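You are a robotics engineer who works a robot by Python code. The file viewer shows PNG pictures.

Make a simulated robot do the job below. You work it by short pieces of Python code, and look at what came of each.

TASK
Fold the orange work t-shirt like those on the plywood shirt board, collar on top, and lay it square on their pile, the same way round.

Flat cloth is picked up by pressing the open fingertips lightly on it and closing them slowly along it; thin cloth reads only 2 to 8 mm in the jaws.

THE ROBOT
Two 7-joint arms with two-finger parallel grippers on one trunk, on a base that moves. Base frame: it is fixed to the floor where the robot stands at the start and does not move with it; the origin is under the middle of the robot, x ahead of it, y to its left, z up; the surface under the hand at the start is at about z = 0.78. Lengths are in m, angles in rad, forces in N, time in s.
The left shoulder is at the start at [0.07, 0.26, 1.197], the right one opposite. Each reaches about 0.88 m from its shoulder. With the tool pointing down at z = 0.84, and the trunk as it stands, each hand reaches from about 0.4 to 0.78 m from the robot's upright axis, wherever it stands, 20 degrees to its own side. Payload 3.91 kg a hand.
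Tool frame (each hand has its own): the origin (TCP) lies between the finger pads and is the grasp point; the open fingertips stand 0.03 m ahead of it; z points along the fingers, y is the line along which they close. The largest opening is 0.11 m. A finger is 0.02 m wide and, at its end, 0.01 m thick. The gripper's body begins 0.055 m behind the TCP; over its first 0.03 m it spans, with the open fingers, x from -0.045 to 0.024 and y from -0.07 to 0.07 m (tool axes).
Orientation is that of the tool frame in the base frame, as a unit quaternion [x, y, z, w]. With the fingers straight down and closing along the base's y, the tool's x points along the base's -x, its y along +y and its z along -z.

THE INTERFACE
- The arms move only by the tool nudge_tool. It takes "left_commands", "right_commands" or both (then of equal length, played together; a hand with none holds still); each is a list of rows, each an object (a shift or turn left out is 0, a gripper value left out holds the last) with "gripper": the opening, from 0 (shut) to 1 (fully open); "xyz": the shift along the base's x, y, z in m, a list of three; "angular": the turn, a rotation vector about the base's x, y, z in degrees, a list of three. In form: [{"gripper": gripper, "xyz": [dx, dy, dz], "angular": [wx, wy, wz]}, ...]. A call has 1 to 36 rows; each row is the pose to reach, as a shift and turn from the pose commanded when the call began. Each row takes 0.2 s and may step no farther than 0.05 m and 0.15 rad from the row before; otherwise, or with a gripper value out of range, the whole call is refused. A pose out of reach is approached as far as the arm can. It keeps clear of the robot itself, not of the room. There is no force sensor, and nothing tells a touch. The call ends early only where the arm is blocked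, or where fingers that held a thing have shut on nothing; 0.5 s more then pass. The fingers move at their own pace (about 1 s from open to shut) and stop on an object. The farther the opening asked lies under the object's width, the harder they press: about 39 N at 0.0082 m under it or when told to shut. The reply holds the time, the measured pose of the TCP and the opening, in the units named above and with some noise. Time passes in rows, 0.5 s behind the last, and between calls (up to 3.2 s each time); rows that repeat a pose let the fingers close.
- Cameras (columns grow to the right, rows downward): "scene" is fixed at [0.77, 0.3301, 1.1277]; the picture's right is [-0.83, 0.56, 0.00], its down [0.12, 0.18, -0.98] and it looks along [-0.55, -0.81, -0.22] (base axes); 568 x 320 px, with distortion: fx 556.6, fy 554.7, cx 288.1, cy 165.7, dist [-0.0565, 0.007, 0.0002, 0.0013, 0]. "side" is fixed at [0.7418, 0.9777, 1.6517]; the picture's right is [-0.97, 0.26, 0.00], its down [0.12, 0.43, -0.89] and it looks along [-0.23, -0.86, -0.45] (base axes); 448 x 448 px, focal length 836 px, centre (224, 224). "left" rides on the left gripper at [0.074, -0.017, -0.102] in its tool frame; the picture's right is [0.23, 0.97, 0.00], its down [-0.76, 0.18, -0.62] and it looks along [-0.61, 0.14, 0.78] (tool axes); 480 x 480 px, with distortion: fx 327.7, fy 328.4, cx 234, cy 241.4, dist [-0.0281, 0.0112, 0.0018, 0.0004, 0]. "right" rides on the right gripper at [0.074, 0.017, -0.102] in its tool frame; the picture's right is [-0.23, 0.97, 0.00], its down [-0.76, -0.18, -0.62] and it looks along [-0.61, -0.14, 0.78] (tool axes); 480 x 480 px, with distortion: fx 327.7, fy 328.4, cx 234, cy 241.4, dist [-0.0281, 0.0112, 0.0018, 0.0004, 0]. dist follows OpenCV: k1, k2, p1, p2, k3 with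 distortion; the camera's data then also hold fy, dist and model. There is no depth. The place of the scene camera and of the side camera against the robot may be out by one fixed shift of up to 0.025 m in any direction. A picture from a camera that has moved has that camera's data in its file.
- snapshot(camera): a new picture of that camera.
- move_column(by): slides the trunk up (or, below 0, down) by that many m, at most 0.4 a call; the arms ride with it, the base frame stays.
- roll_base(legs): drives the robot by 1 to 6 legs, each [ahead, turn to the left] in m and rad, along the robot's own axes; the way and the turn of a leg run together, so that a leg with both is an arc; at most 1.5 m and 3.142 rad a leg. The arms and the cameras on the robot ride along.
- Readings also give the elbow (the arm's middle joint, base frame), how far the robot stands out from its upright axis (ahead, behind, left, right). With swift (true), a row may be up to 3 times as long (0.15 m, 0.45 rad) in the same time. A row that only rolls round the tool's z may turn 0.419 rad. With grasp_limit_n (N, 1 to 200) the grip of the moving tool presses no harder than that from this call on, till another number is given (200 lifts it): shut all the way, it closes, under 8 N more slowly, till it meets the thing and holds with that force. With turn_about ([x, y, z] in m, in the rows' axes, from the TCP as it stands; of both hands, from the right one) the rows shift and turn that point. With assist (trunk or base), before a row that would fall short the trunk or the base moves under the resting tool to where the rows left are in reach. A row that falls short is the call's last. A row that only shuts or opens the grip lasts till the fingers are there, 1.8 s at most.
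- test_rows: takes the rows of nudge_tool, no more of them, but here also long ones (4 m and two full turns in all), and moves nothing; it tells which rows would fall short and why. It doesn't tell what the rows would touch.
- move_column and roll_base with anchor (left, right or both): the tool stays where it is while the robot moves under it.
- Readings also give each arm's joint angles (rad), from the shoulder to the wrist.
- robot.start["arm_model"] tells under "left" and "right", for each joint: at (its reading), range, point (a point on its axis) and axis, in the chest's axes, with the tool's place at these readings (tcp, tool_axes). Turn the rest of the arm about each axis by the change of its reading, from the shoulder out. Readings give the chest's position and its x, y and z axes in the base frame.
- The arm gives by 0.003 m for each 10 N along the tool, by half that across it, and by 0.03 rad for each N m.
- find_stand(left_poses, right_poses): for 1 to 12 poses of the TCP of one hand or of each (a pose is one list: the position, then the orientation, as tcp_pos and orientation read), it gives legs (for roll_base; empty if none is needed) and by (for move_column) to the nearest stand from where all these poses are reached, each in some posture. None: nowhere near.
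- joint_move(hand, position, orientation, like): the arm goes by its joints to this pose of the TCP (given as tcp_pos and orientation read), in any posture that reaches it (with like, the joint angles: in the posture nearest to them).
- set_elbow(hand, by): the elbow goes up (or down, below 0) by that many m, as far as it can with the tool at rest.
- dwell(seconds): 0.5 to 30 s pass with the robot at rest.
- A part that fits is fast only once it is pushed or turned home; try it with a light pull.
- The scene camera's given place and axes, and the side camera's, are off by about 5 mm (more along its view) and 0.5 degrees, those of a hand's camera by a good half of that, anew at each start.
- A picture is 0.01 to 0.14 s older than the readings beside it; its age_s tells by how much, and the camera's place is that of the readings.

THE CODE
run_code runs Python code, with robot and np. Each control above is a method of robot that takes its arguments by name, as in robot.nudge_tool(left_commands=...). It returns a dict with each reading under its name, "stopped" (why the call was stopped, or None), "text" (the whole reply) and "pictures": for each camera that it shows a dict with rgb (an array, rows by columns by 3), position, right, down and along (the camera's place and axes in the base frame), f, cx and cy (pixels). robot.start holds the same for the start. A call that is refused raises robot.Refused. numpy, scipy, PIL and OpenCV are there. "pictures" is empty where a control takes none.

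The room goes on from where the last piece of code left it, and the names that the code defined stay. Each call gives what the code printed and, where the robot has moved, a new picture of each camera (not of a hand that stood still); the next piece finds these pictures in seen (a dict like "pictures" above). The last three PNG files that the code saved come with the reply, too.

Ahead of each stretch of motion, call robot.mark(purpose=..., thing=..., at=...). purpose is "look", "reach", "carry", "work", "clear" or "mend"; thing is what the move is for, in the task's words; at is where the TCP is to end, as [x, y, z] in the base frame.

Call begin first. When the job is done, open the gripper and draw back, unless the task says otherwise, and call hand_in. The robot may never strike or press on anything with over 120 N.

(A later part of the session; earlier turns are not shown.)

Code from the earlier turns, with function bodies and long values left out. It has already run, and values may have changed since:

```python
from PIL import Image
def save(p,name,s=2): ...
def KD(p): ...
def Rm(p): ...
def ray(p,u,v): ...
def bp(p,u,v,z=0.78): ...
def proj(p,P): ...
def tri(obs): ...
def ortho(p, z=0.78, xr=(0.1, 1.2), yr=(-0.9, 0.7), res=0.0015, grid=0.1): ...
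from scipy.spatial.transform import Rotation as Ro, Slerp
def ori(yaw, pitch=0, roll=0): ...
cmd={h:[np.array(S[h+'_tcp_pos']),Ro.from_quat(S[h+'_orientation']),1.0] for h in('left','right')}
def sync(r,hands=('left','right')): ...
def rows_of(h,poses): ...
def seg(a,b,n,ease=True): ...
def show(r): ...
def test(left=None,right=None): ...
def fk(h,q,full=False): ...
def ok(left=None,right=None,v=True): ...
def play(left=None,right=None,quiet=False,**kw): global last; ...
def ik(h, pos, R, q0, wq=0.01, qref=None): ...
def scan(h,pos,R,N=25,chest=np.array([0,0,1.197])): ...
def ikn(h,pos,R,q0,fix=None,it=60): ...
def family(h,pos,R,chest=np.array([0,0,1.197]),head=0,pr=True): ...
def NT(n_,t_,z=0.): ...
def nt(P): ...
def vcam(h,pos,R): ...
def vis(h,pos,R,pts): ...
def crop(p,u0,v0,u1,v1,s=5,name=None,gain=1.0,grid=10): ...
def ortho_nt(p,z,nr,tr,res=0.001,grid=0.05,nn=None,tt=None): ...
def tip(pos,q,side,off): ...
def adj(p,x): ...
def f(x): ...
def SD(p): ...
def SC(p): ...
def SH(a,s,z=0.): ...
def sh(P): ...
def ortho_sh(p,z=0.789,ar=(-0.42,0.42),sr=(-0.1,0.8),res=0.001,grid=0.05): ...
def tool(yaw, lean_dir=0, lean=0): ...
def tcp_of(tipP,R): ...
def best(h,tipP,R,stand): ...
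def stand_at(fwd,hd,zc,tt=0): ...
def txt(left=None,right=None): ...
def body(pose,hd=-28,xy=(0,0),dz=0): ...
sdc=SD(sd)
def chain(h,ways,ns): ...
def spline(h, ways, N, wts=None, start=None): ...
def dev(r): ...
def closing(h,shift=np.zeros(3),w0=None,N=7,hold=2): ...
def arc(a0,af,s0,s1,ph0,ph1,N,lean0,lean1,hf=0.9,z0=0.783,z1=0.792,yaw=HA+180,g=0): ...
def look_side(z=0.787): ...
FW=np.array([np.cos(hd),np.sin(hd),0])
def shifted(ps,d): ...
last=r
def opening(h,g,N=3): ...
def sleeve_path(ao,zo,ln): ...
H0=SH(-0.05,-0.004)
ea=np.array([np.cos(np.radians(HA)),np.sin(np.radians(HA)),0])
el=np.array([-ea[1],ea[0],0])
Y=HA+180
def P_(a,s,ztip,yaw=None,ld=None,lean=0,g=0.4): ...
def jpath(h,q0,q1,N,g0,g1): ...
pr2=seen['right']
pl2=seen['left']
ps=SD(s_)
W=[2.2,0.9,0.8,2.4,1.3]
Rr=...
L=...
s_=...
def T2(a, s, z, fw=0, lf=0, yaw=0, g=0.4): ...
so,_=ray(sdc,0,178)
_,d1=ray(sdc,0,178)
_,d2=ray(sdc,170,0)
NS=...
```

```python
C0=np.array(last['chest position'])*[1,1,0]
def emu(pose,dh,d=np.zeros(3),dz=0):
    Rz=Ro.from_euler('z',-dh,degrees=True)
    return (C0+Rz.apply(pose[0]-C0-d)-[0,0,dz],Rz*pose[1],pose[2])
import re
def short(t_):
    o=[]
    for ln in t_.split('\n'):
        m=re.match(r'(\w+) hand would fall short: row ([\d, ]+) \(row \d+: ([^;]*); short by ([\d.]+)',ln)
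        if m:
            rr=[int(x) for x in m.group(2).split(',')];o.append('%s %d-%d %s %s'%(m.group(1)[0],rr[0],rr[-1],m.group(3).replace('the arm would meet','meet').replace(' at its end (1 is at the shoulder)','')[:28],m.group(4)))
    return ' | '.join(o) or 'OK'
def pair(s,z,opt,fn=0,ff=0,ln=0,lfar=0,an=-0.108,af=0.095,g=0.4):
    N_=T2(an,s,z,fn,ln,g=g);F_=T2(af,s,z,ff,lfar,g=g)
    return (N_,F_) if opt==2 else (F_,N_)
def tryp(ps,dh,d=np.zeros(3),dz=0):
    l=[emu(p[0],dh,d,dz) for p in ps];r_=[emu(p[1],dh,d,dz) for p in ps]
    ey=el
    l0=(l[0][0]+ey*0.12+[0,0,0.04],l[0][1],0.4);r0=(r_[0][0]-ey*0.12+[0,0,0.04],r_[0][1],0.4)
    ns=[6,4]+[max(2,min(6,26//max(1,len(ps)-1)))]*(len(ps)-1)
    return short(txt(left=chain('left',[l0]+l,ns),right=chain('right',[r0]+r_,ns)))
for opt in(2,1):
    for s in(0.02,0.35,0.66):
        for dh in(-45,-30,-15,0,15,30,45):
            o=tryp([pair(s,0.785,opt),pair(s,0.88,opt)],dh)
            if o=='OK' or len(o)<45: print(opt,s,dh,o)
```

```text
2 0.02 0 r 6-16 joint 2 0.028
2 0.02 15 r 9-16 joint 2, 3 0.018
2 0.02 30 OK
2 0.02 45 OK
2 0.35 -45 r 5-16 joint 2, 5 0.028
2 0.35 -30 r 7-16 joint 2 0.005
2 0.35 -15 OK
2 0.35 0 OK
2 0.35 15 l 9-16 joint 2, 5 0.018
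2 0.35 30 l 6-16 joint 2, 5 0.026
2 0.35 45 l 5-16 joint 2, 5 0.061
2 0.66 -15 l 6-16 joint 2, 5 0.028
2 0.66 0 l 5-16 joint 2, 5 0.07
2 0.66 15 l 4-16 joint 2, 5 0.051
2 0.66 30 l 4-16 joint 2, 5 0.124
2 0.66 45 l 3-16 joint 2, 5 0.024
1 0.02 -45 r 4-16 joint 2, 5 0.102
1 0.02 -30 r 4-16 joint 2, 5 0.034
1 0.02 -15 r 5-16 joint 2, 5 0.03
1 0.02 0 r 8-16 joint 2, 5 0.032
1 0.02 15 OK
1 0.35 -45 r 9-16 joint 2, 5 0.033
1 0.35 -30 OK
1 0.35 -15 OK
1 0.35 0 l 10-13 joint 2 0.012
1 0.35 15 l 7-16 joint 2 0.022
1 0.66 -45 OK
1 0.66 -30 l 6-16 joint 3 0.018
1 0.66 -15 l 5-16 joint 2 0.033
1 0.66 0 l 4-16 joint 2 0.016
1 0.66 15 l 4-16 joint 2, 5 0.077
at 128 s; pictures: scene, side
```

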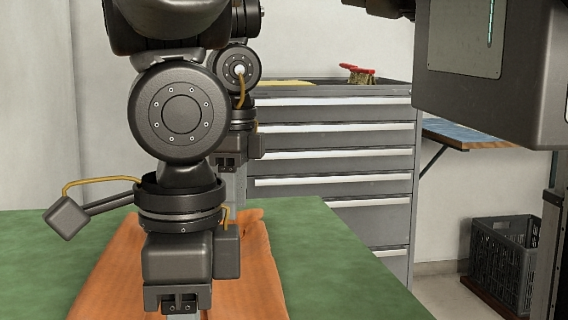

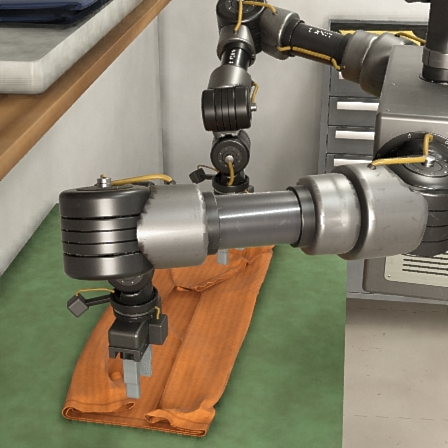

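```python
for opt in(2,1):
  for V in(25,45):
    for dh in(25,10,0,-10,-20,-35):
        o=[]
        for s in(0.05,0.15,0.25,0.35,0.45,0.55,0.66):
            ln,lfar=(-V,V) if opt==2 else (V,-V)
            k=tryp([pair(s,0.90 if s<0.6 else 0.82,opt,ln=ln,lfar=lfar)],dh)
            o.append(' ok ' if k=='OK' else (k[0]+k.split()[2][0]+k.split()[3][:2]).ljust(4))
        print(opt,V,str(dh).rjust(4),o)
```

```text
2 25   25 [' ok ', ' ok ', ' ok ', ' ok ', 'lj2 ', 'lj2 ', 'lj2,']
2 25   10 [' ok ', ' ok ', ' ok ', ' ok ', ' ok ', 'lj2 ', 'lj2 ']
2 25    0 [' ok ', ' ok ', ' ok ', ' ok ', ' ok ', 'lj2 ', 'lj2 ']
2 25  -10 ['lj3,', 'lj3,', 'lj4 ', ' ok ', ' ok ', ' ok ', 'lj2 ']
2 25  -20 ['lj4 ', 'lj3,', 'lj4 ', ' ok ', ' ok ', ' ok ', ' ok ']
2 25  -35 ['lj3,', 'lj3,', 'lj3,', 'lj4 ', 'rj2,', 'rj2,', 'rj3 ']
2 45   25 [' ok ', ' ok ', ' ok ', ' ok ', ' ok ', 'lj2 ', 'lj2 ']
2 45   10 [' ok ', ' ok ', ' ok ', ' ok ', ' ok ', ' ok ', 'lmth']
2 45    0 [' ok ', ' ok ', ' ok ', ' ok ', ' ok ', ' ok ', 'lj2 ']
2 45  -10 [' ok ', ' ok ', ' ok ', ' ok ', ' ok ', ' ok ', ' ok ']
2 45  -20 ['rj2 ', 'lj4 ', 'lj4 ', 'lj4 ', ' ok ', ' ok ', 'rtar']
2 45  -35 ['rj2 ', 'lj4 ', 'lj4 ', 'lj4 ', 'lj4 ', 'rtar', 'rj3 ']
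1 25   25 [' ok ', 'rj4 ', 'lj2 ', 'lj2 ', 'lj2 ', 'lj2 ', 'lj2 ']
1 25   10 [' ok ', ' ok ', ' ok ', 'rj3,', 'lj2 ', 'lj2 ', 'lj2 ']
1 25    0 [' ok ', ' ok ', ' ok ', ' ok ', ' ok ', 'lj2 ', 'lj2 ']
1 25  -10 [' ok ', ' ok ', ' ok ', ' ok ', ' ok ', ' ok ', 'lj2 ']
1 25  -20 ['rj2 ', ' ok ', ' ok ', ' ok ', ' ok ', ' ok ', 'lj2,']
1 25  -35 ['rj2 ', 'rj2 ', ' ok ', ' ok ', ' ok ', ' ok ', ' ok ']
1 45   25 [' ok ', 'rj3,', 'rj3,', 'lj2 ', 'lj2 ', 'lj2 ', 'lj2 ']
1 45   10 [' ok ', ' ok ', ' ok ', ' ok ', ' ok ', 'lj2 ', 'lj2 ']
1 45    0 [' ok ', ' ok ', ' ok ', ' ok ', ' ok ', ' ok ', 'lj2 ']
1 45  -10 [' ok ', ' ok ', ' ok ', ' ok ', ' ok ', ' ok ', 'lj2 ']
1 45  -20 [' ok ', ' ok ', ' ok ', ' ok ', ' ok ', ' ok ', ' ok ']
1 45  -35 ['rj2 ', ' ok ', ' ok ', ' ok ', ' ok ', ' ok ', ' ok ']
at 128 s; pictures: scene, side
```

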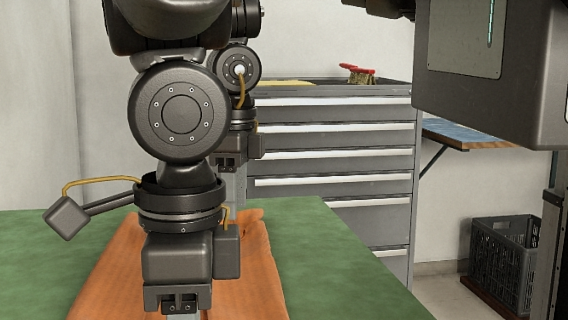

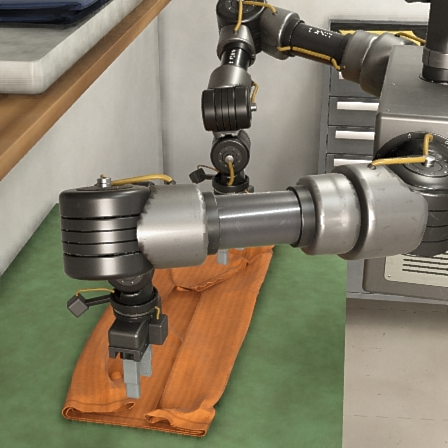

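```python
HD0=np.degrees(last['robot x, y, heading'][2]);CH=np.array(last['chest position'])
def shelf_gap(P):
    # distance from the worst-case shelf (beyond the side camera's sight plane, above z=1.2, n>0.57)
    n_,t_,z=nt(P);return max(NS@(np.asarray(P)-so),1.2-z,0.57-n_)
def clear(h,pose,dh,ch=None):
    ch=CH if ch is None else ch
    fam=[k for k in family(h,pose[0],pose[1],ch,HD0+dh,pr=False) if k[2]>-0.01]
    out=[]
    for q,e_,m in fam:
        pts=Ro.from_euler('z',HD0+dh,degrees=True).apply(fk(h,q,True)[2])+ch
        out.append(min(shelf_gap(pts[3]*(1-u)+pts[4]*u) for u in np.linspace(0,1,6))-0.06)
    return (round(min(out),3),round(max(out),3)) if out else None
for dh,s,z,V,ff in[(23,0.02,0.785,0,0),(23,0.02,0.85,0,0),(23,0.1,0.89,15,10),(23,0.3,0.92,25,15),(-17,0.36,0.92,28,15),(-17,0.55,0.89,28,10),(-17,0.68,0.82,30,0),(-15,0.35,0.785,0,0),(-15,0.35,0.86,0,0)]:
    p=pair(s,z,2,ln=-V,lfar=V,ff=ff)
    print(dh,s,z,clear('left',p[0],dh),clear('right',p[1],dh),tryp([p],dh))
for dh in(15,18,20,23): print(dh,tryp([pair(0.02,0.785,2),pair(0.03,0.84,2,ln=-5,lfar=8)],dh))
for dh in(20,10,0,-10,-15,-17,-20): print(dh,tryp([pair(0.35,0.92,2,ln=-30,lfar=28,ff=10)],dh),tryp([pair(0.55,0.89,2,ln=-33,lfar=25,ff=5),pair(0.68,0.82,2,ln=-36,lfar=22)],dh))
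```

```text
23 0.02 0.785 (np.float64(0.083), np.float64(0.188)) (np.float64(0.058), np.float64(0.088)) OK
23 0.02 0.85 (np.float64(0.061), np.float64(0.148)) (np.float64(0.014), np.float64(0.043)) OK
23 0.1 0.89 (np.float64(0.063), np.float64(0.133)) (np.float64(-0.056), np.float64(0.021)) OK
23 0.3 0.92 (np.float64(0.053), np.float64(0.129)) (np.float64(-0.024), np.float64(0.045)) OK
-17 0.36 0.92 (np.float64(-0.071), np.float64(0.033)) (np.float64(0.065), np.float64(0.085)) OK
-17 0.55 0.89 (np.float64(0.005), np.float64(0.143)) (np.float64(0.084), np.float64(0.112)) OK
-17 0.68 0.82 None (np.float64(0.147), np.float64(0.147)) l 10-10 joint 2 0.004 | r 6-6 joint 3 0.009
-15 0.35 0.785 (np.float64(0.025), np.float64(0.075)) (np.float64(0.074), np.float64(0.113)) OK
-15 0.35 0.86 (np.float64(-0.019), np.float64(0.047)) (np.float64(0.026), np.float64(0.066)) OK
15 r 9-13 joint 2, 3 0.018
18 r 10-11 joint 2, 3 0.013
20 OK
23 OK
20 OK l 7-16 joint 2 0.023
10 OK l 9-16 joint 2 0.024
0 OK l 12-16 joint 2 0.014
-10 OK l 15-16 joint 2 0.015
-15 OK OK
-17 OK OK
-20 l 6-7 joint 4 0.015 OK
at 128 s; pictures: scene, side
```

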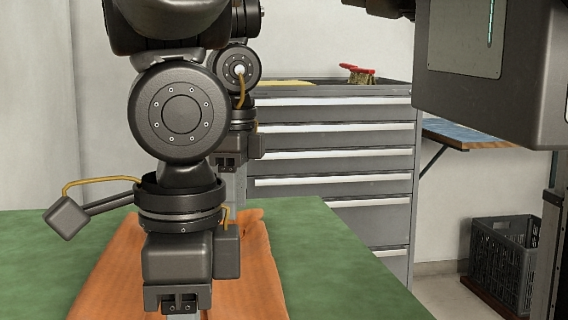

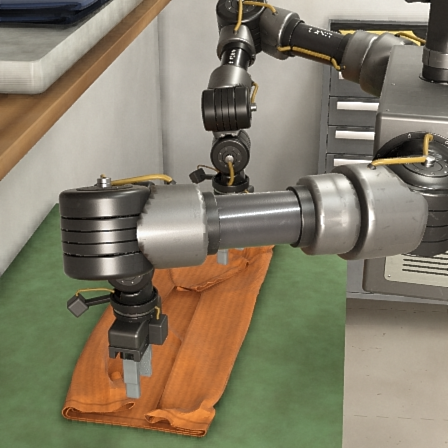

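```python
def clear2(h,pose,dh,dz):
    ch=CH+[0,0,dz];out=[]
    for q,e_,m in family(h,pose[0],pose[1],ch,HD0+dh,pr=False):
        if m>-0.01:
            pts=Ro.from_euler('z',HD0+dh,degrees=True).apply(fk(h,q,True)[2])+ch
            out.append('%.1f:%d'%(q[2],1000*(min(shelf_gap(pts[3]*(1-u)+pts[4]*u) for u in np.linspace(0,1,6))-0.06)))
    return ' '.join(out)
for dz in(0,-0.08):
  for dh,s,z,Vl,Vr,ff in[(22,0.02,0.785,0,0,0),(22,0.1,0.88,15,15,15),(22,0.25,0.89,25,20,15),(22,0.38,0.89,35,25,15),(-15,0.38,0.89,35,25,15),(-15,0.55,0.87,35,25,5),(-15,0.68,0.82,38,22,0),(-15,0.35,0.785,0,0,0),(-15,0.35,0.86,0,0,0)]:
    p=pair(s,z,2,ln=-Vl,lfar=Vr,ff=ff)
    print(dz,dh,s,z,'L',clear2('left',p[0],dh,dz),' R',clear2('right',p[1],dh,dz),' ',tryp([p],dh,dz=dz))
```

```text
0 22 0.02 0.785 L -2.5:80 -2.3:108 -2.1:142 -1.9:180 -1.7:187  R -2.5:87 -2.3:89 -2.1:78 -0.9:70   OK
0 22 0.1 0.88 L -2.5:57 -2.3:59 -2.1:84 -1.9:117 -1.7:138 -1.5:135  R -2.5:-47 -2.3:-39 -2.1:-22 -1.9:0 -1.7:25 -1.5:41   OK
0 22 0.25 0.89 L -2.5:60 -2.3:48 -2.1:66 -1.9:98 -1.7:137 -1.5:144  R -2.5:-50 -2.3:-29 -2.1:-5 -1.9:18 -1.7:43 -1.5:50 -1.3:49   OK
0 22 0.38 0.89 L -2.1:84 -1.9:116 -1.7:158 -1.5:165 -1.3:162  R -2.5:42 -2.3:64 -2.1:75 -1.9:75 -1.7:75 -1.5:75 -1.3:74 -1.1:74 -0.9:74   OK
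0 -15 0.38 0.89 L -2.5:-49 -2.3:-39 -2.1:-17 -1.9:11 -1.7:45 -1.5:84 -1.3:127  R -2.5:81 -2.3:98 -2.1:95 -1.9:91 -1.7:88 -1.5:85 -1.3:82 -1.1:81   OK
0 -15 0.55 0.87 L -2.3:16 -2.1:27 -1.9:52 -1.7:87 -1.5:129 -1.3:175 -1.1:174  R -2.5:104 -2.3:97 -2.1:91 -1.9:85 -1.7:80 -1.5:76 -1.3:74   OK
0 -15 0.68 0.82 L -1.9:154 -1.7:179 -1.5:209 -1.3:235 -1.1:242  R -2.5:126 -2.3:113 -2.1:99   OK
0 -15 0.35 0.785 L -2.5:25 -2.3:26 -2.1:44 -1.9:75  R -2.5:112 -2.3:102 -2.1:92 -1.9:82 -1.7:76 -1.5:73 -1.3:75 -1.1:80 -0.9:88   OK
0 -15 0.35 0.86 L -2.5:5 -2.3:-18 -2.1:-10 -1.9:12 -1.7:46  R -2.5:66 -2.3:57 -2.1:46 -1.9:35 -1.7:26   OK
-0.08 22 0.02 0.785 L -2.5:95 -2.3:116 -2.1:145 -1.9:178 -1.7:195  R -2.5:87 -2.3:95 -2.1:84 -1.9:72 -1.7:61   OK
-0.08 22 0.1 0.88 L -2.5:93 -2.3:97 -2.1:103 -1.9:127 -1.7:149 -1.5:146  R -2.5:-16 -2.3:-13 -2.1:-2 -1.9:14 -1.7:36 -1.5:49   OK
-0.08 22 0.25 0.89 L -2.5:100 -2.3:91 -2.1:84 -1.9:104 -1.7:132 -1.5:154 -1.3:150  R -2.5:-17 -2.3:0 -2.1:18 -1.9:37 -1.7:57 -1.5:59   OK
-0.08 22 0.38 0.89 L -2.1:96 -1.9:114 -1.7:145 -1.5:172 -1.3:167  R -2.5:83 -2.3:82 -2.1:82 -1.9:82 -1.7:82 -1.5:82 -1.3:81 -1.1:81 -0.9:81   OK
-0.08 -15 0.38 0.89 L -2.5:-25 -2.3:-25 -2.1:-14 -1.9:5 -1.7:31 -1.5:63 -1.3:99  R -2.5:108 -2.3:106 -2.1:102 -1.9:98 -1.7:94 -1.5:89 -1.3:85 -1.1:82   OK
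-0.08 -15 0.55 0.87 L -2.3:36 -2.1:36 -1.9:51 -1.7:78 -1.5:116 -1.3:160  R -2.5:110 -2.3:104 -2.1:97 -1.9:90 -1.7:83 -1.5:79   OK
-0.08 -15 0.68 0.82 L -1.9:149 -1.7:174 -1.5:204 -1.3:230 -1.1:231  R -2.5:128 -2.3:115 -2.1:102 -1.9:90   OK
-0.08 -15 0.35 0.785 L -2.5:47 -2.3:35 -2.1:42 -1.9:65 -1.7:99  R -2.5:120 -2.3:111 -2.1:100 -1.9:88 -1.7:79   OK
-0.08 -15 0.35 0.86 L -2.5:59 -2.3:8 -2.1:3 -1.9:14 -1.7:38  R -2.5:75 -2.3:67 -2.1:56 -1.9:43   OK
at 128 s; pictures: scene, side
```

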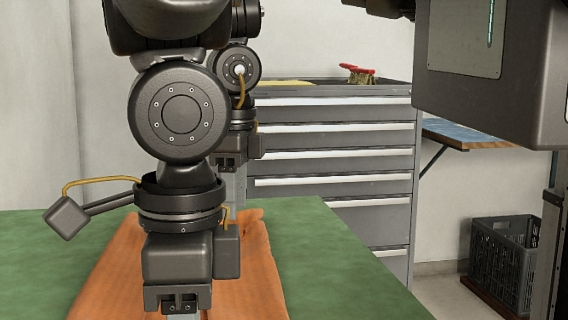

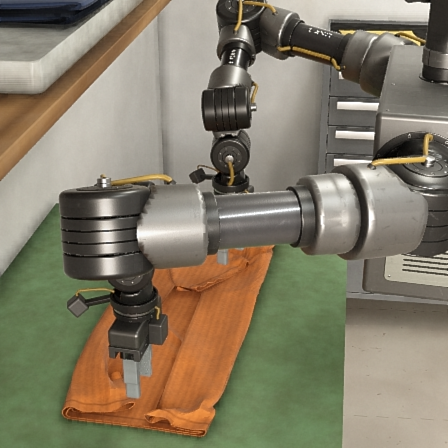

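```python
def worst(h,pose,dh,dz=0,back=0):
    ch=CH+[0,0,dz]-FW*back;out=[]
    for q,e_,m in family(h,pose[0],pose[1],ch,HD0+dh,pr=False):
        if m>0.0 and -2.35<q[2]<-1.65:
            pts=Ro.from_euler('z',HD0+dh,degrees=True).apply(fk(h,q,True)[2])+ch
            out.append(min(shelf_gap(pts[3]*(1-u)+pts[4]*u) for u in np.linspace(0,1,6))-0.07)
    return int(1000*min(out)) if out else -999
for s,z in[(0.05,0.84),(0.12,0.87),(0.25,0.88),(0.38,0.88),(0.5,0.87)]:
    for dh in(22,8,-15):
        R_={(V,ff):worst('right',T2(0.095,s,z,ff,V),dh) for V in(15,30,45) for ff in(0,20)}
        L_={(V,ff):worst('left',T2(-0.108,s,z,ff,-V),dh) for V in(15,30,45) for ff in(0,20)}
        print(s,dh,'L',list(L_.values()),'R',list(R_.values()))
```

```text
0.05 22 L [84, 107, 129, 167, 177, 214] R [-13, -13, -14, -13, 7, 12]
0.05 8 L [57, 82, 111, 156, 161, 203] R [27, 46, 45, 37, 59, 57]
0.05 -15 L [-999, -999, 122, -999, 164, 179] R [-999, -999, -999, -999, -999, -999]
0.12 22 L [46, 52, 85, 107, 135, 166] R [-44, -45, -33, -33, -3, 3]
0.12 8 L [10, 16, 58, 86, 115, 152] R [9, 3, 12, 7, 35, 36]
0.12 -15 L [-999, -999, -999, -999, 116, -999] R [-999, -999, -999, 96, 79, 125]
0.25 22 L [49, 49, 47, 51, 88, 105] R [-43, -45, -10, -2, 31, 48]
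0.25 8 L [-11, 1, 7, 14, 54, 79] R [-9, -12, 13, 17, 49, 61]
0.25 -15 L [-69, -999, -37, -999, 27, -999] R [14, 68, 42, 86, 80, 121]
0.38 22 L [-999, -999, 104, 112, 78, 82] R [5, 19, 43, 83, 84, 126]
0.38 8 L [26, 105, 12, 36, 35, 45] R [16, 25, 46, 75, 86, 119]
0.38 -15 L [-48, -3, -49, -18, -14, 8] R [21, 79, 49, 110, 87, 141]
0.5 22 L [-999, -999, -999, -999, -999, -999] R [31, 94, 61, 124, 99, 155]
0.5 8 L [-999, -999, -999, -999, 84, 94] R [32, 96, 61, 125, 99, 156]
0.5 -15 L [4, 58, -12, 24, -2, 14] R [34, 104, 60, 129, 93, 157]
at 128 s; pictures: none, as the robot has not moved
```

```python
robot.mark(purpose='reach',thing='hem corners of the orange t-shirt',at=T2(-0.11,0.032,0.82)[0].tolist())
r=robot.roll_base(legs=[[0,np.radians(21)]],anchor='left');last=r;sync(r);print(r['stopped'],r['robot x, y, heading'],r['left_elbow'],r['right_elbow'])
G4=0.042/0.11
L=spline('left',[T2(-0.105,0.032,0.84,g=G4),T2(-0.11,0.032,0.822,g=G4)],13,wts=[3,1])
Rr=spline('right',[T2(0.085,0.18,0.865,g=G4),T2(0.093,0.06,0.84,g=G4),T2(0.093,0.028,0.822,g=G4)],13)
if ok(left=L,right=Rr):
    r=play(left=L,right=Rr,quiet=True);dev(r)
    for h in('left','right'): print(r[h+'_joint angles'],r[h+'_elbow'],shelf_gap(r[h+'_elbow']))
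    pl2=robot.snapshot(camera='left')['pictures']['left'];pr2=robot.snapshot(camera='right')['pictures']['right']
    Image.fromarray(np.hstack([ortho_sh(pl2,0.787,(-0.18,0.0),(-0.06,0.12),0.0003,0.02),ortho_sh(pr2,0.787,(0.0,0.18),(-0.06,0.12),0.0003,0.02)])).save('a.png')
```

```text
None [0.1058, -0.0575, -0.133] [0.585, 0.159, 1.225] [0.478, -0.488, 1.258]
every row is in reach
left dev mm [-0.6  0.4 -0.4] rot [-0.1 -0.2 -0.1] w 0.0413 tip [-0.1106  0.0319  0.8216]
right dev mm [-0.2  0.6 -0.3] rot [-0.1  0.1  0.3] w 0.0429 tip [0.0925 0.0276 0.8217]
[1.632, 0.169, -1.997, 1.981, -1.164, -0.11, -0.154] [0.587, 0.179, 1.214] 0.18746608462240205
[1.587, -0.293, -2.218, 0.75, -1.103, 0.473, -0.066] [0.51, -0.237, 1.1901] 0.1403271929043836
at 135 s; pictures: scene, right, left, side, a.png
```

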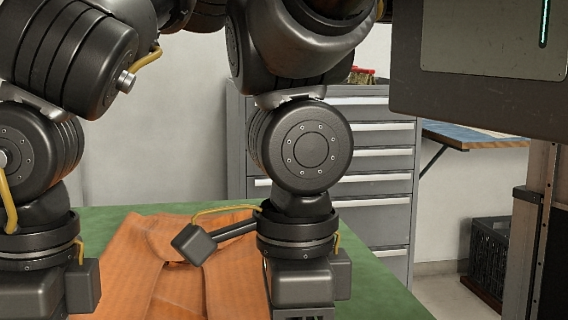

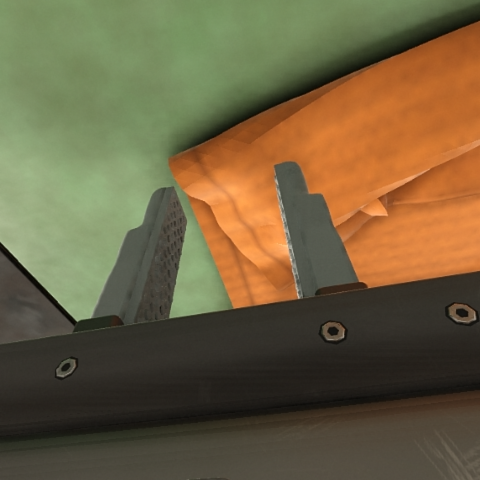

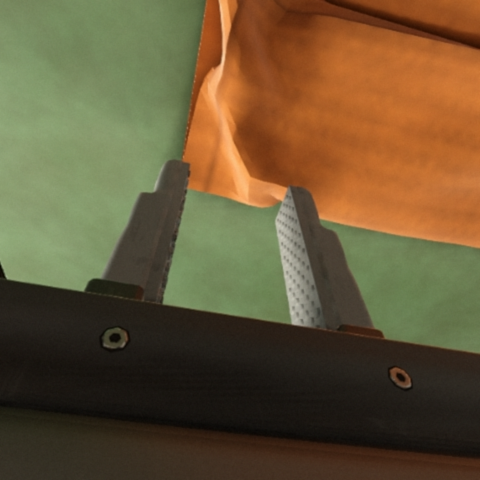

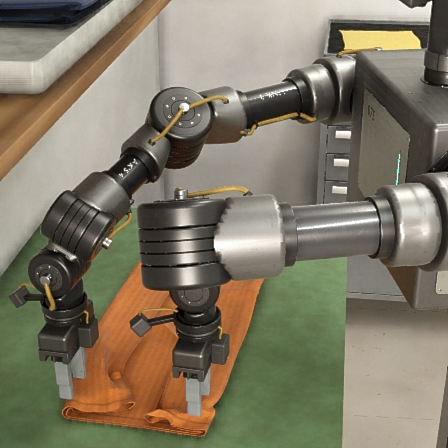

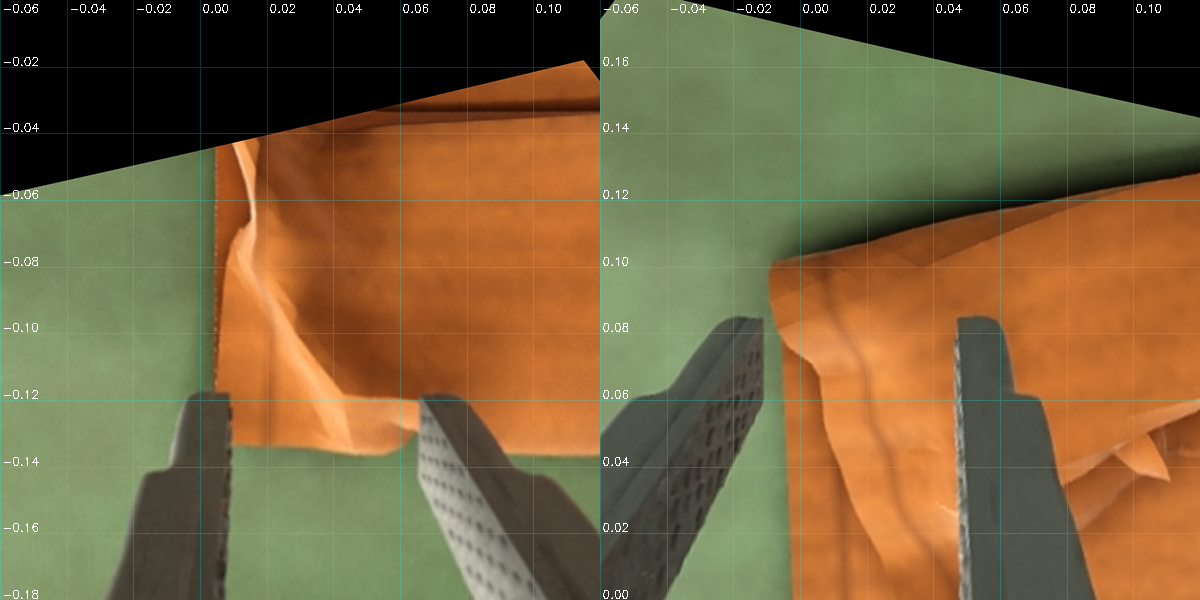

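```python
L=seg(cmd['left'],T2(-0.111,0.036,0.7815,g=G4),6);Rr=seg(cmd['right'],T2(0.088,0.026,0.7815,g=G4),6)
if ok(left=L,right=Rr):
    r=play(left=L,right=Rr,quiet=True);dev(r)
    dz=[r[h+'_tcp_pos'][2]-cmd[h][0][2] for h in('left','right')]
    if min(dz)>0.0006:
        robot.mark(purpose='work',thing='pinch the hem of the orange t-shirt',at=cmd['left'][0].tolist())
        r=play(left=closing('left',-el*0.015,N=5),right=closing('right',-el*0.015,N=5),quiet=True);dev(r)
        s_=look_side()
```

```text
every row is in reach
left dev mm [-0.3 -0.   3.3] rot [-0.1 -0.4 -0.1] w 0.0413 tip [-0.1111  0.0361  0.7848]
right dev mm [ 0.1 -0.2  3. ] rot [-0.1 -0.1 -0.1] w 0.0416 tip [0.0882 0.0262 0.7845]
left dev mm [-0.2  0.5  3.7] rot [ 0.3 -0.3  0.1] w 0.0065 tip [-0.1114  0.0504  0.7852]
right dev mm [0.1 0.8 3.2] rot [ 0.4 -0.2 -0.1] w 0.0046 tip [0.0877 0.04   0.7847]
at 138 s; pictures: scene, right, left, side, a.png, b.png
```

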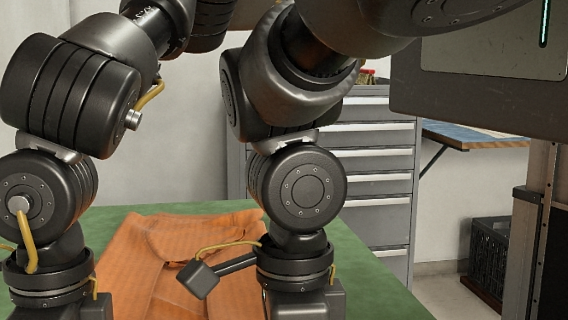

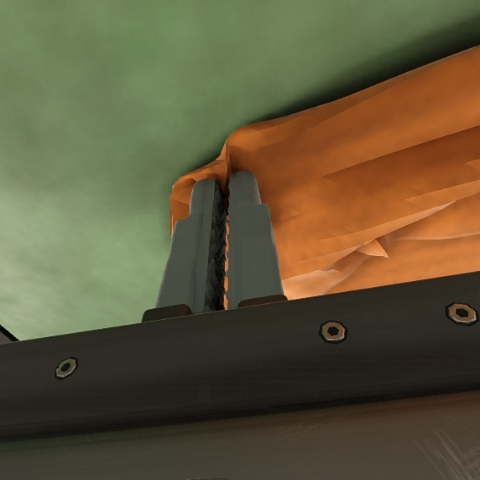

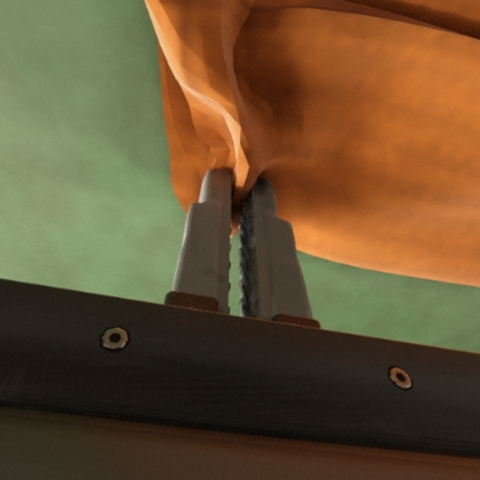

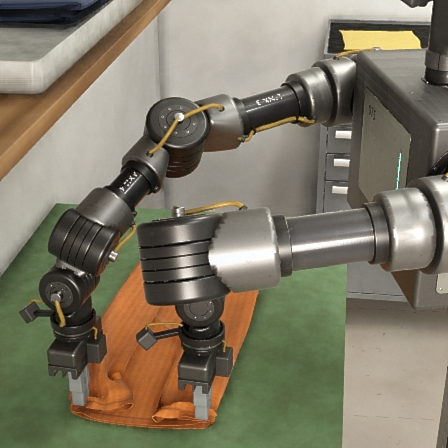

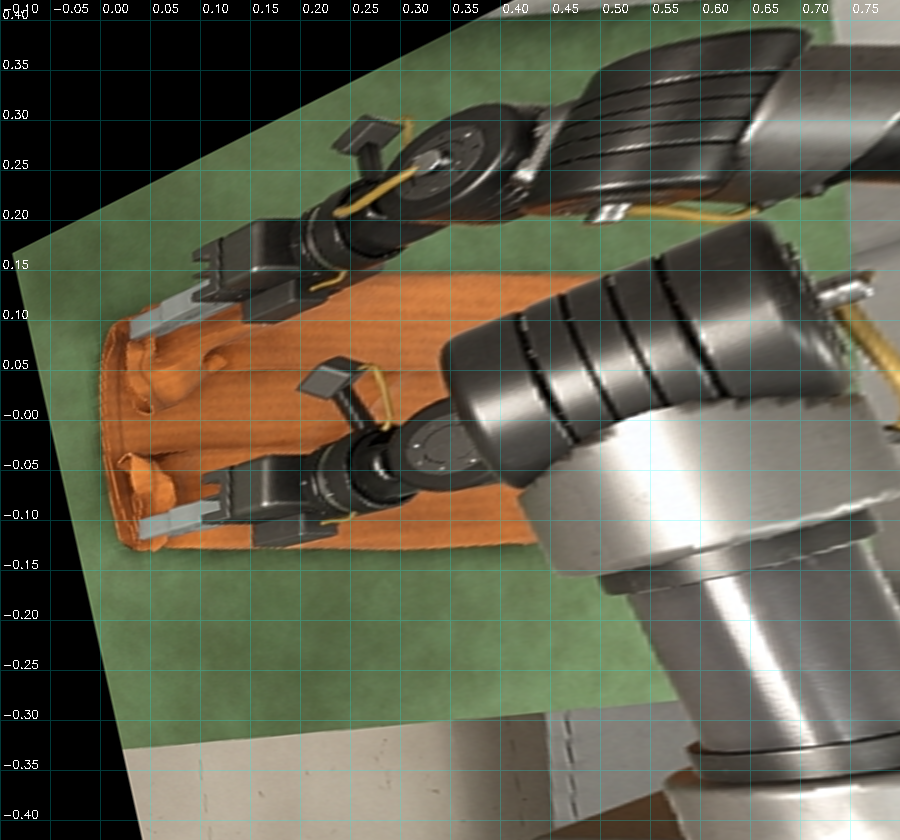

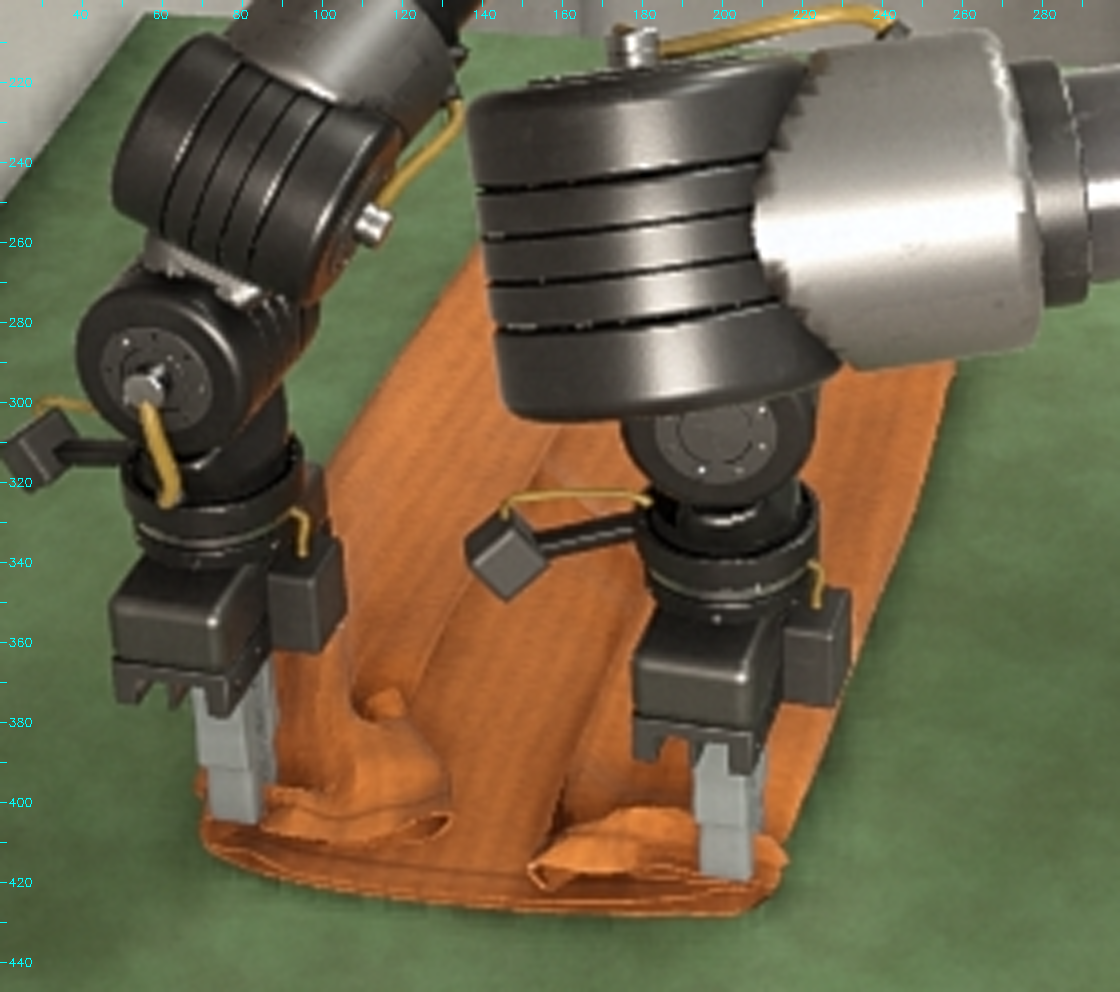

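```python
L=spline('left',[T2(-0.112,0.052,0.815,0,-8,g=0),T2(-0.114,0.085,0.862,10,-38,g=0)],10)
Rr=spline('right',[T2(0.090,0.043,0.815,0,10,g=0),T2(0.098,0.08,0.862,12,42,g=0)],10,wts=None)
if ok(left=L,right=Rr):
    robot.mark(purpose='work',thing='fold the hem of the orange t-shirt up to the collar',at=T2(-0.115,0.64,0.83,0,-40)[0].tolist())
    r=play(left=L,right=Rr,quiet=True);dev(r)
    for h in('left','right'): print(r[h+'_joint angles'],r[h+'_elbow'],shelf_gap(r[h+'_elbow']))
    s_=robot.snapshot(camera='side')['pictures']['side'];crop(s_,20,200,300,448,4,'b.png')
```

```text
every row is in reach
left dev mm [0.4 0.7 0.6] rot [-0.4 -0.2  0.1] w 0.0057 tip [-0.1138  0.0843  0.8627]
right dev mm [-0.5  0.1  0.7] rot [-0.1  0.   0. ] w 0.0022 tip [0.0975 0.0802 0.8627]
[1.433, 0.6, -1.819, 2.117, -0.675, -0.079, -0.609] [0.554, 0.338, 1.149] 0.2986225079382917
[1.513, 0.48, -1.951, 1.754, -0.422, -0.276, -0.192] [0.465, -0.517, 1.171] 0.10632016394408045
at 141 s; pictures: scene, right, left, side, b.png
```

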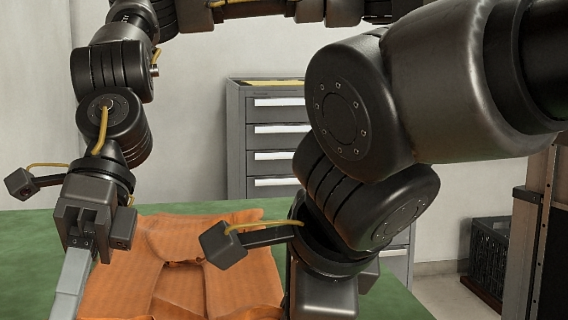

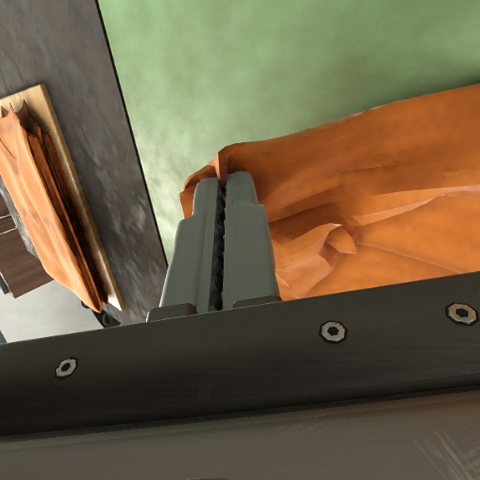

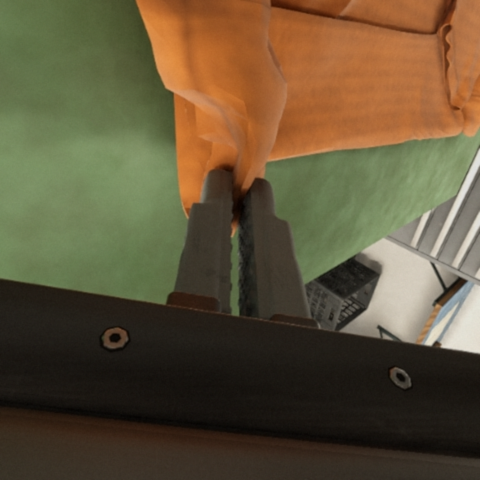

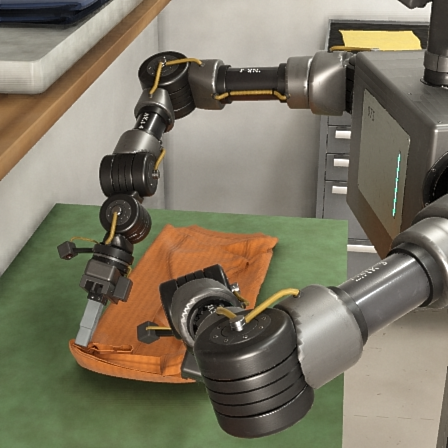

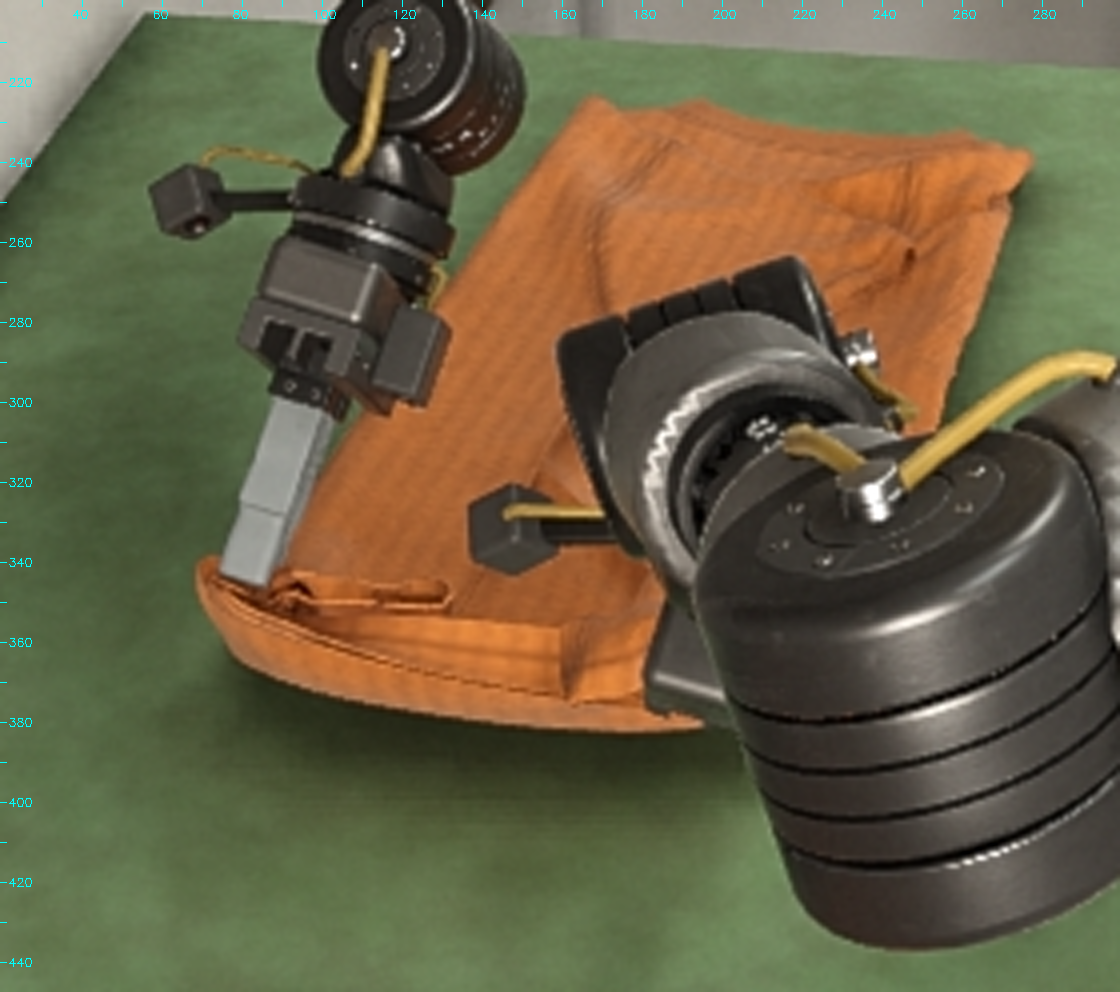

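```python
Ppile_r=seen['right']
HD0=np.degrees(last['robot x, y, heading'][2]);CH=np.array(last['chest position']);C0=CH*[1,1,0]
def half(Vl=45,Vr=42,zt=0.935):
    ss=[(0.20,0.905,20),(0.33,zt,20),(0.45,zt,20),(0.54,0.89,12),(0.60,0.835,0)]
    return [T2(-0.116,s-0.01*(s>0.3),z,ff,-Vl,g=0) for s,z,ff in ss],[T2(0.116,s,z,ff,Vr,g=0) for s,z,ff in ss]
for dh in(-26,-30,-34):
    wl,wr=half()
    l=[emu(p,dh) for p in [cmd['left']]+wl];r_=[emu(p,dh) for p in [cmd['right']]+wr]
    print(dh,short(txt(left=chain('left',l,[6,5,5,5,5,5]),right=chain('right',r_,[6,5,5,5,5,5]))),[worst('left',p,dh) for p in wl],[worst('right',p,dh) for p in wr])
    e=[emu(T2(-0.116,0.66,0.825,0,-45),dh)],[emu(T2(0.116,0.67,0.825,0,35),dh)]
    print('   on to 0.66:',short(txt(left=chain('left',l+e[0],[6,5,5,5,5,5,4]),right=chain('right',r_+e[1],[6,5,5,5,5,5,4]))))
```

```text
-26 l 9-17 joint 3, 4 0.031 [-999, -18, -21, 24, 100] [62, 76, 89, 99, 88]
   on to 0.66: l 9-35 joint 3, 4 0.031
-30 l 7-21 joint 4 0.016 [-999, -999, -30, 13, 68] [76, 78, 90, 98, 91]
   on to 0.66: l 7-21 joint 4 0.016
-34 l 5-22 joint 3, 4 0.01 [-999, -999, -37, 4, 56] [88, 79, 90, 97, 100]
   on to 0.66: l 5-22 joint 3, 4 0.01
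at 142 s; pictures: scene, side
```

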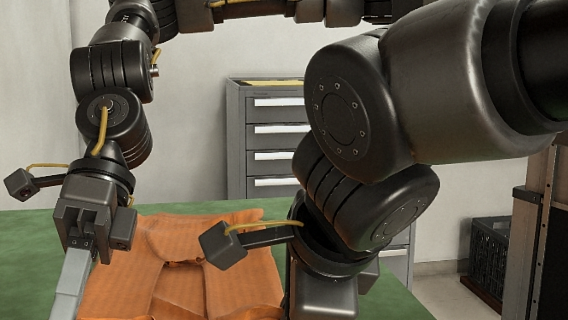

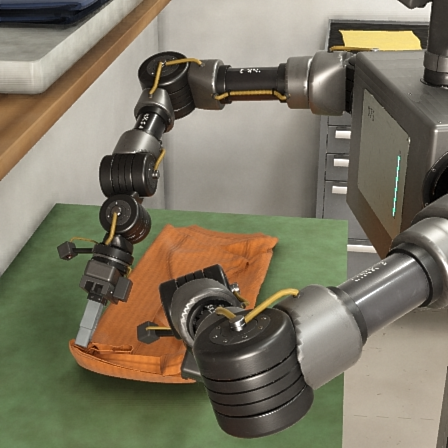

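```python
for sm,zm,Vl,fl in[(0.46,0.915,48,5),(0.48,0.91,50,10),(0.50,0.90,52,10),(0.50,0.90,52,0)]:
    wl=[T2(-0.116,0.20,0.905,10,-42,g=0),T2(-0.116,0.34,0.93,8,-45,g=0),T2(-0.116,sm-0.01,zm,fl,-Vl,g=0)]
    wr=[T2(0.114,0.20,0.90,20,45,g=0),T2(0.116,0.35,0.93,20,45,g=0),T2(0.116,sm,zm,15,42,g=0)]
    el_=[T2(-0.116,0.56,0.875,5,-48,g=0),T2(-0.116,0.66,0.825,0,-45,g=0)];er_=[T2(0.116,0.57,0.875,10,38,g=0),T2(0.116,0.67,0.825,0,33,g=0)]
    dh=-31
    l=wl+[emu(p,dh) for p in wl[-1:]+el_];r_=wr+[emu(p,dh) for p in wr[-1:]+er_]
    print(sm,short(txt(left=chain('left',l,[5]*6),right=chain('right',r_,[5]*6))),'L',[worst('left',p,0) for p in wl],[worst('left',wl[-1],d) for d in(-10,-20,-31)],[worst('left',p,dh) for p in el_],'R',[worst('right',p,0) for p in wr])
```

```text
0.46 OK L [78, 38, 120] [32, 3, -23] [29, 151] R [14, 82, 85]
0.48 OK L [78, 38, 137] [66, 15, -10] [29, 151] R [14, 82, 91]
0.5 OK L [78, 38, 157] [84, 31, 5] [29, 151] R [14, 82, 99]
0.5 OK L [78, 38, 152] [82, 28, 0] [29, 151] R [14, 82, 99]
at 142 s; pictures: scene, side
```

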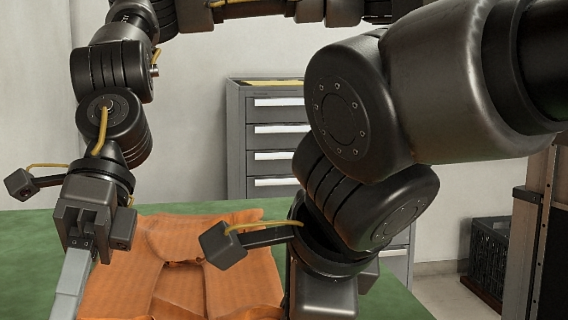

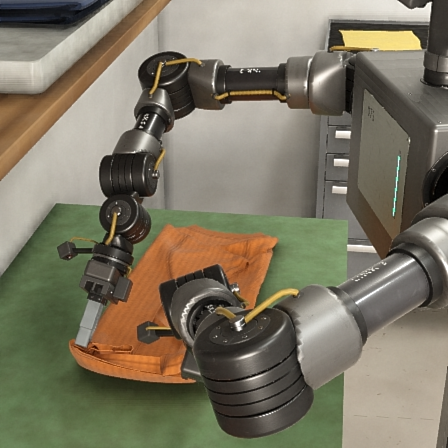

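```python
wl=[T2(-0.116,0.20,0.905,10,-42,g=0),T2(-0.116,0.34,0.93,8,-45,g=0),T2(-0.116,0.49,0.90,10,-52,g=0)]
wr=[T2(0.112,0.20,0.90,20,45,g=0),T2(0.114,0.35,0.93,20,45,g=0),T2(0.114,0.50,0.90,15,42,g=0)]
L=spline('left',wl,20,wts=[1,1.1,1.15]);Rr=spline('right',wr,20,wts=[1,1.1,1.15])
if ok(left=L,right=Rr):
    r=play(left=L,right=Rr,quiet=True);dev(r)
    for h in('left','right'): print(r[h+'_joint angles'],r[h+'_elbow'],shelf_gap(r[h+'_elbow']))
    s_=look_side()
```

```text
every row is in reach
left dev mm [-0.3 -0.1 -0.4] rot [-0.2 -0.1 -0.1] w 0.0057 tip [-0.1163  0.4903  0.8997]
right dev mm [-0.7 -0.4  0.2] rot [ 0.1 -0.1  0.2] w 0.0022 tip [0.1135 0.5006 0.9002]
[1.279, -0.344, -1.751, 1.635, -0.543, -0.326, -0.333] [0.514, -0.005, 1.097] 0.2675036410334452
[1.681, 1.525, -2.014, 1.913, -0.59, 0.304, -0.88] [0.137, -0.703, 1.194] 0.2514230520369872
at 146 s; pictures: scene, right, left, side, a.png, b.png
```

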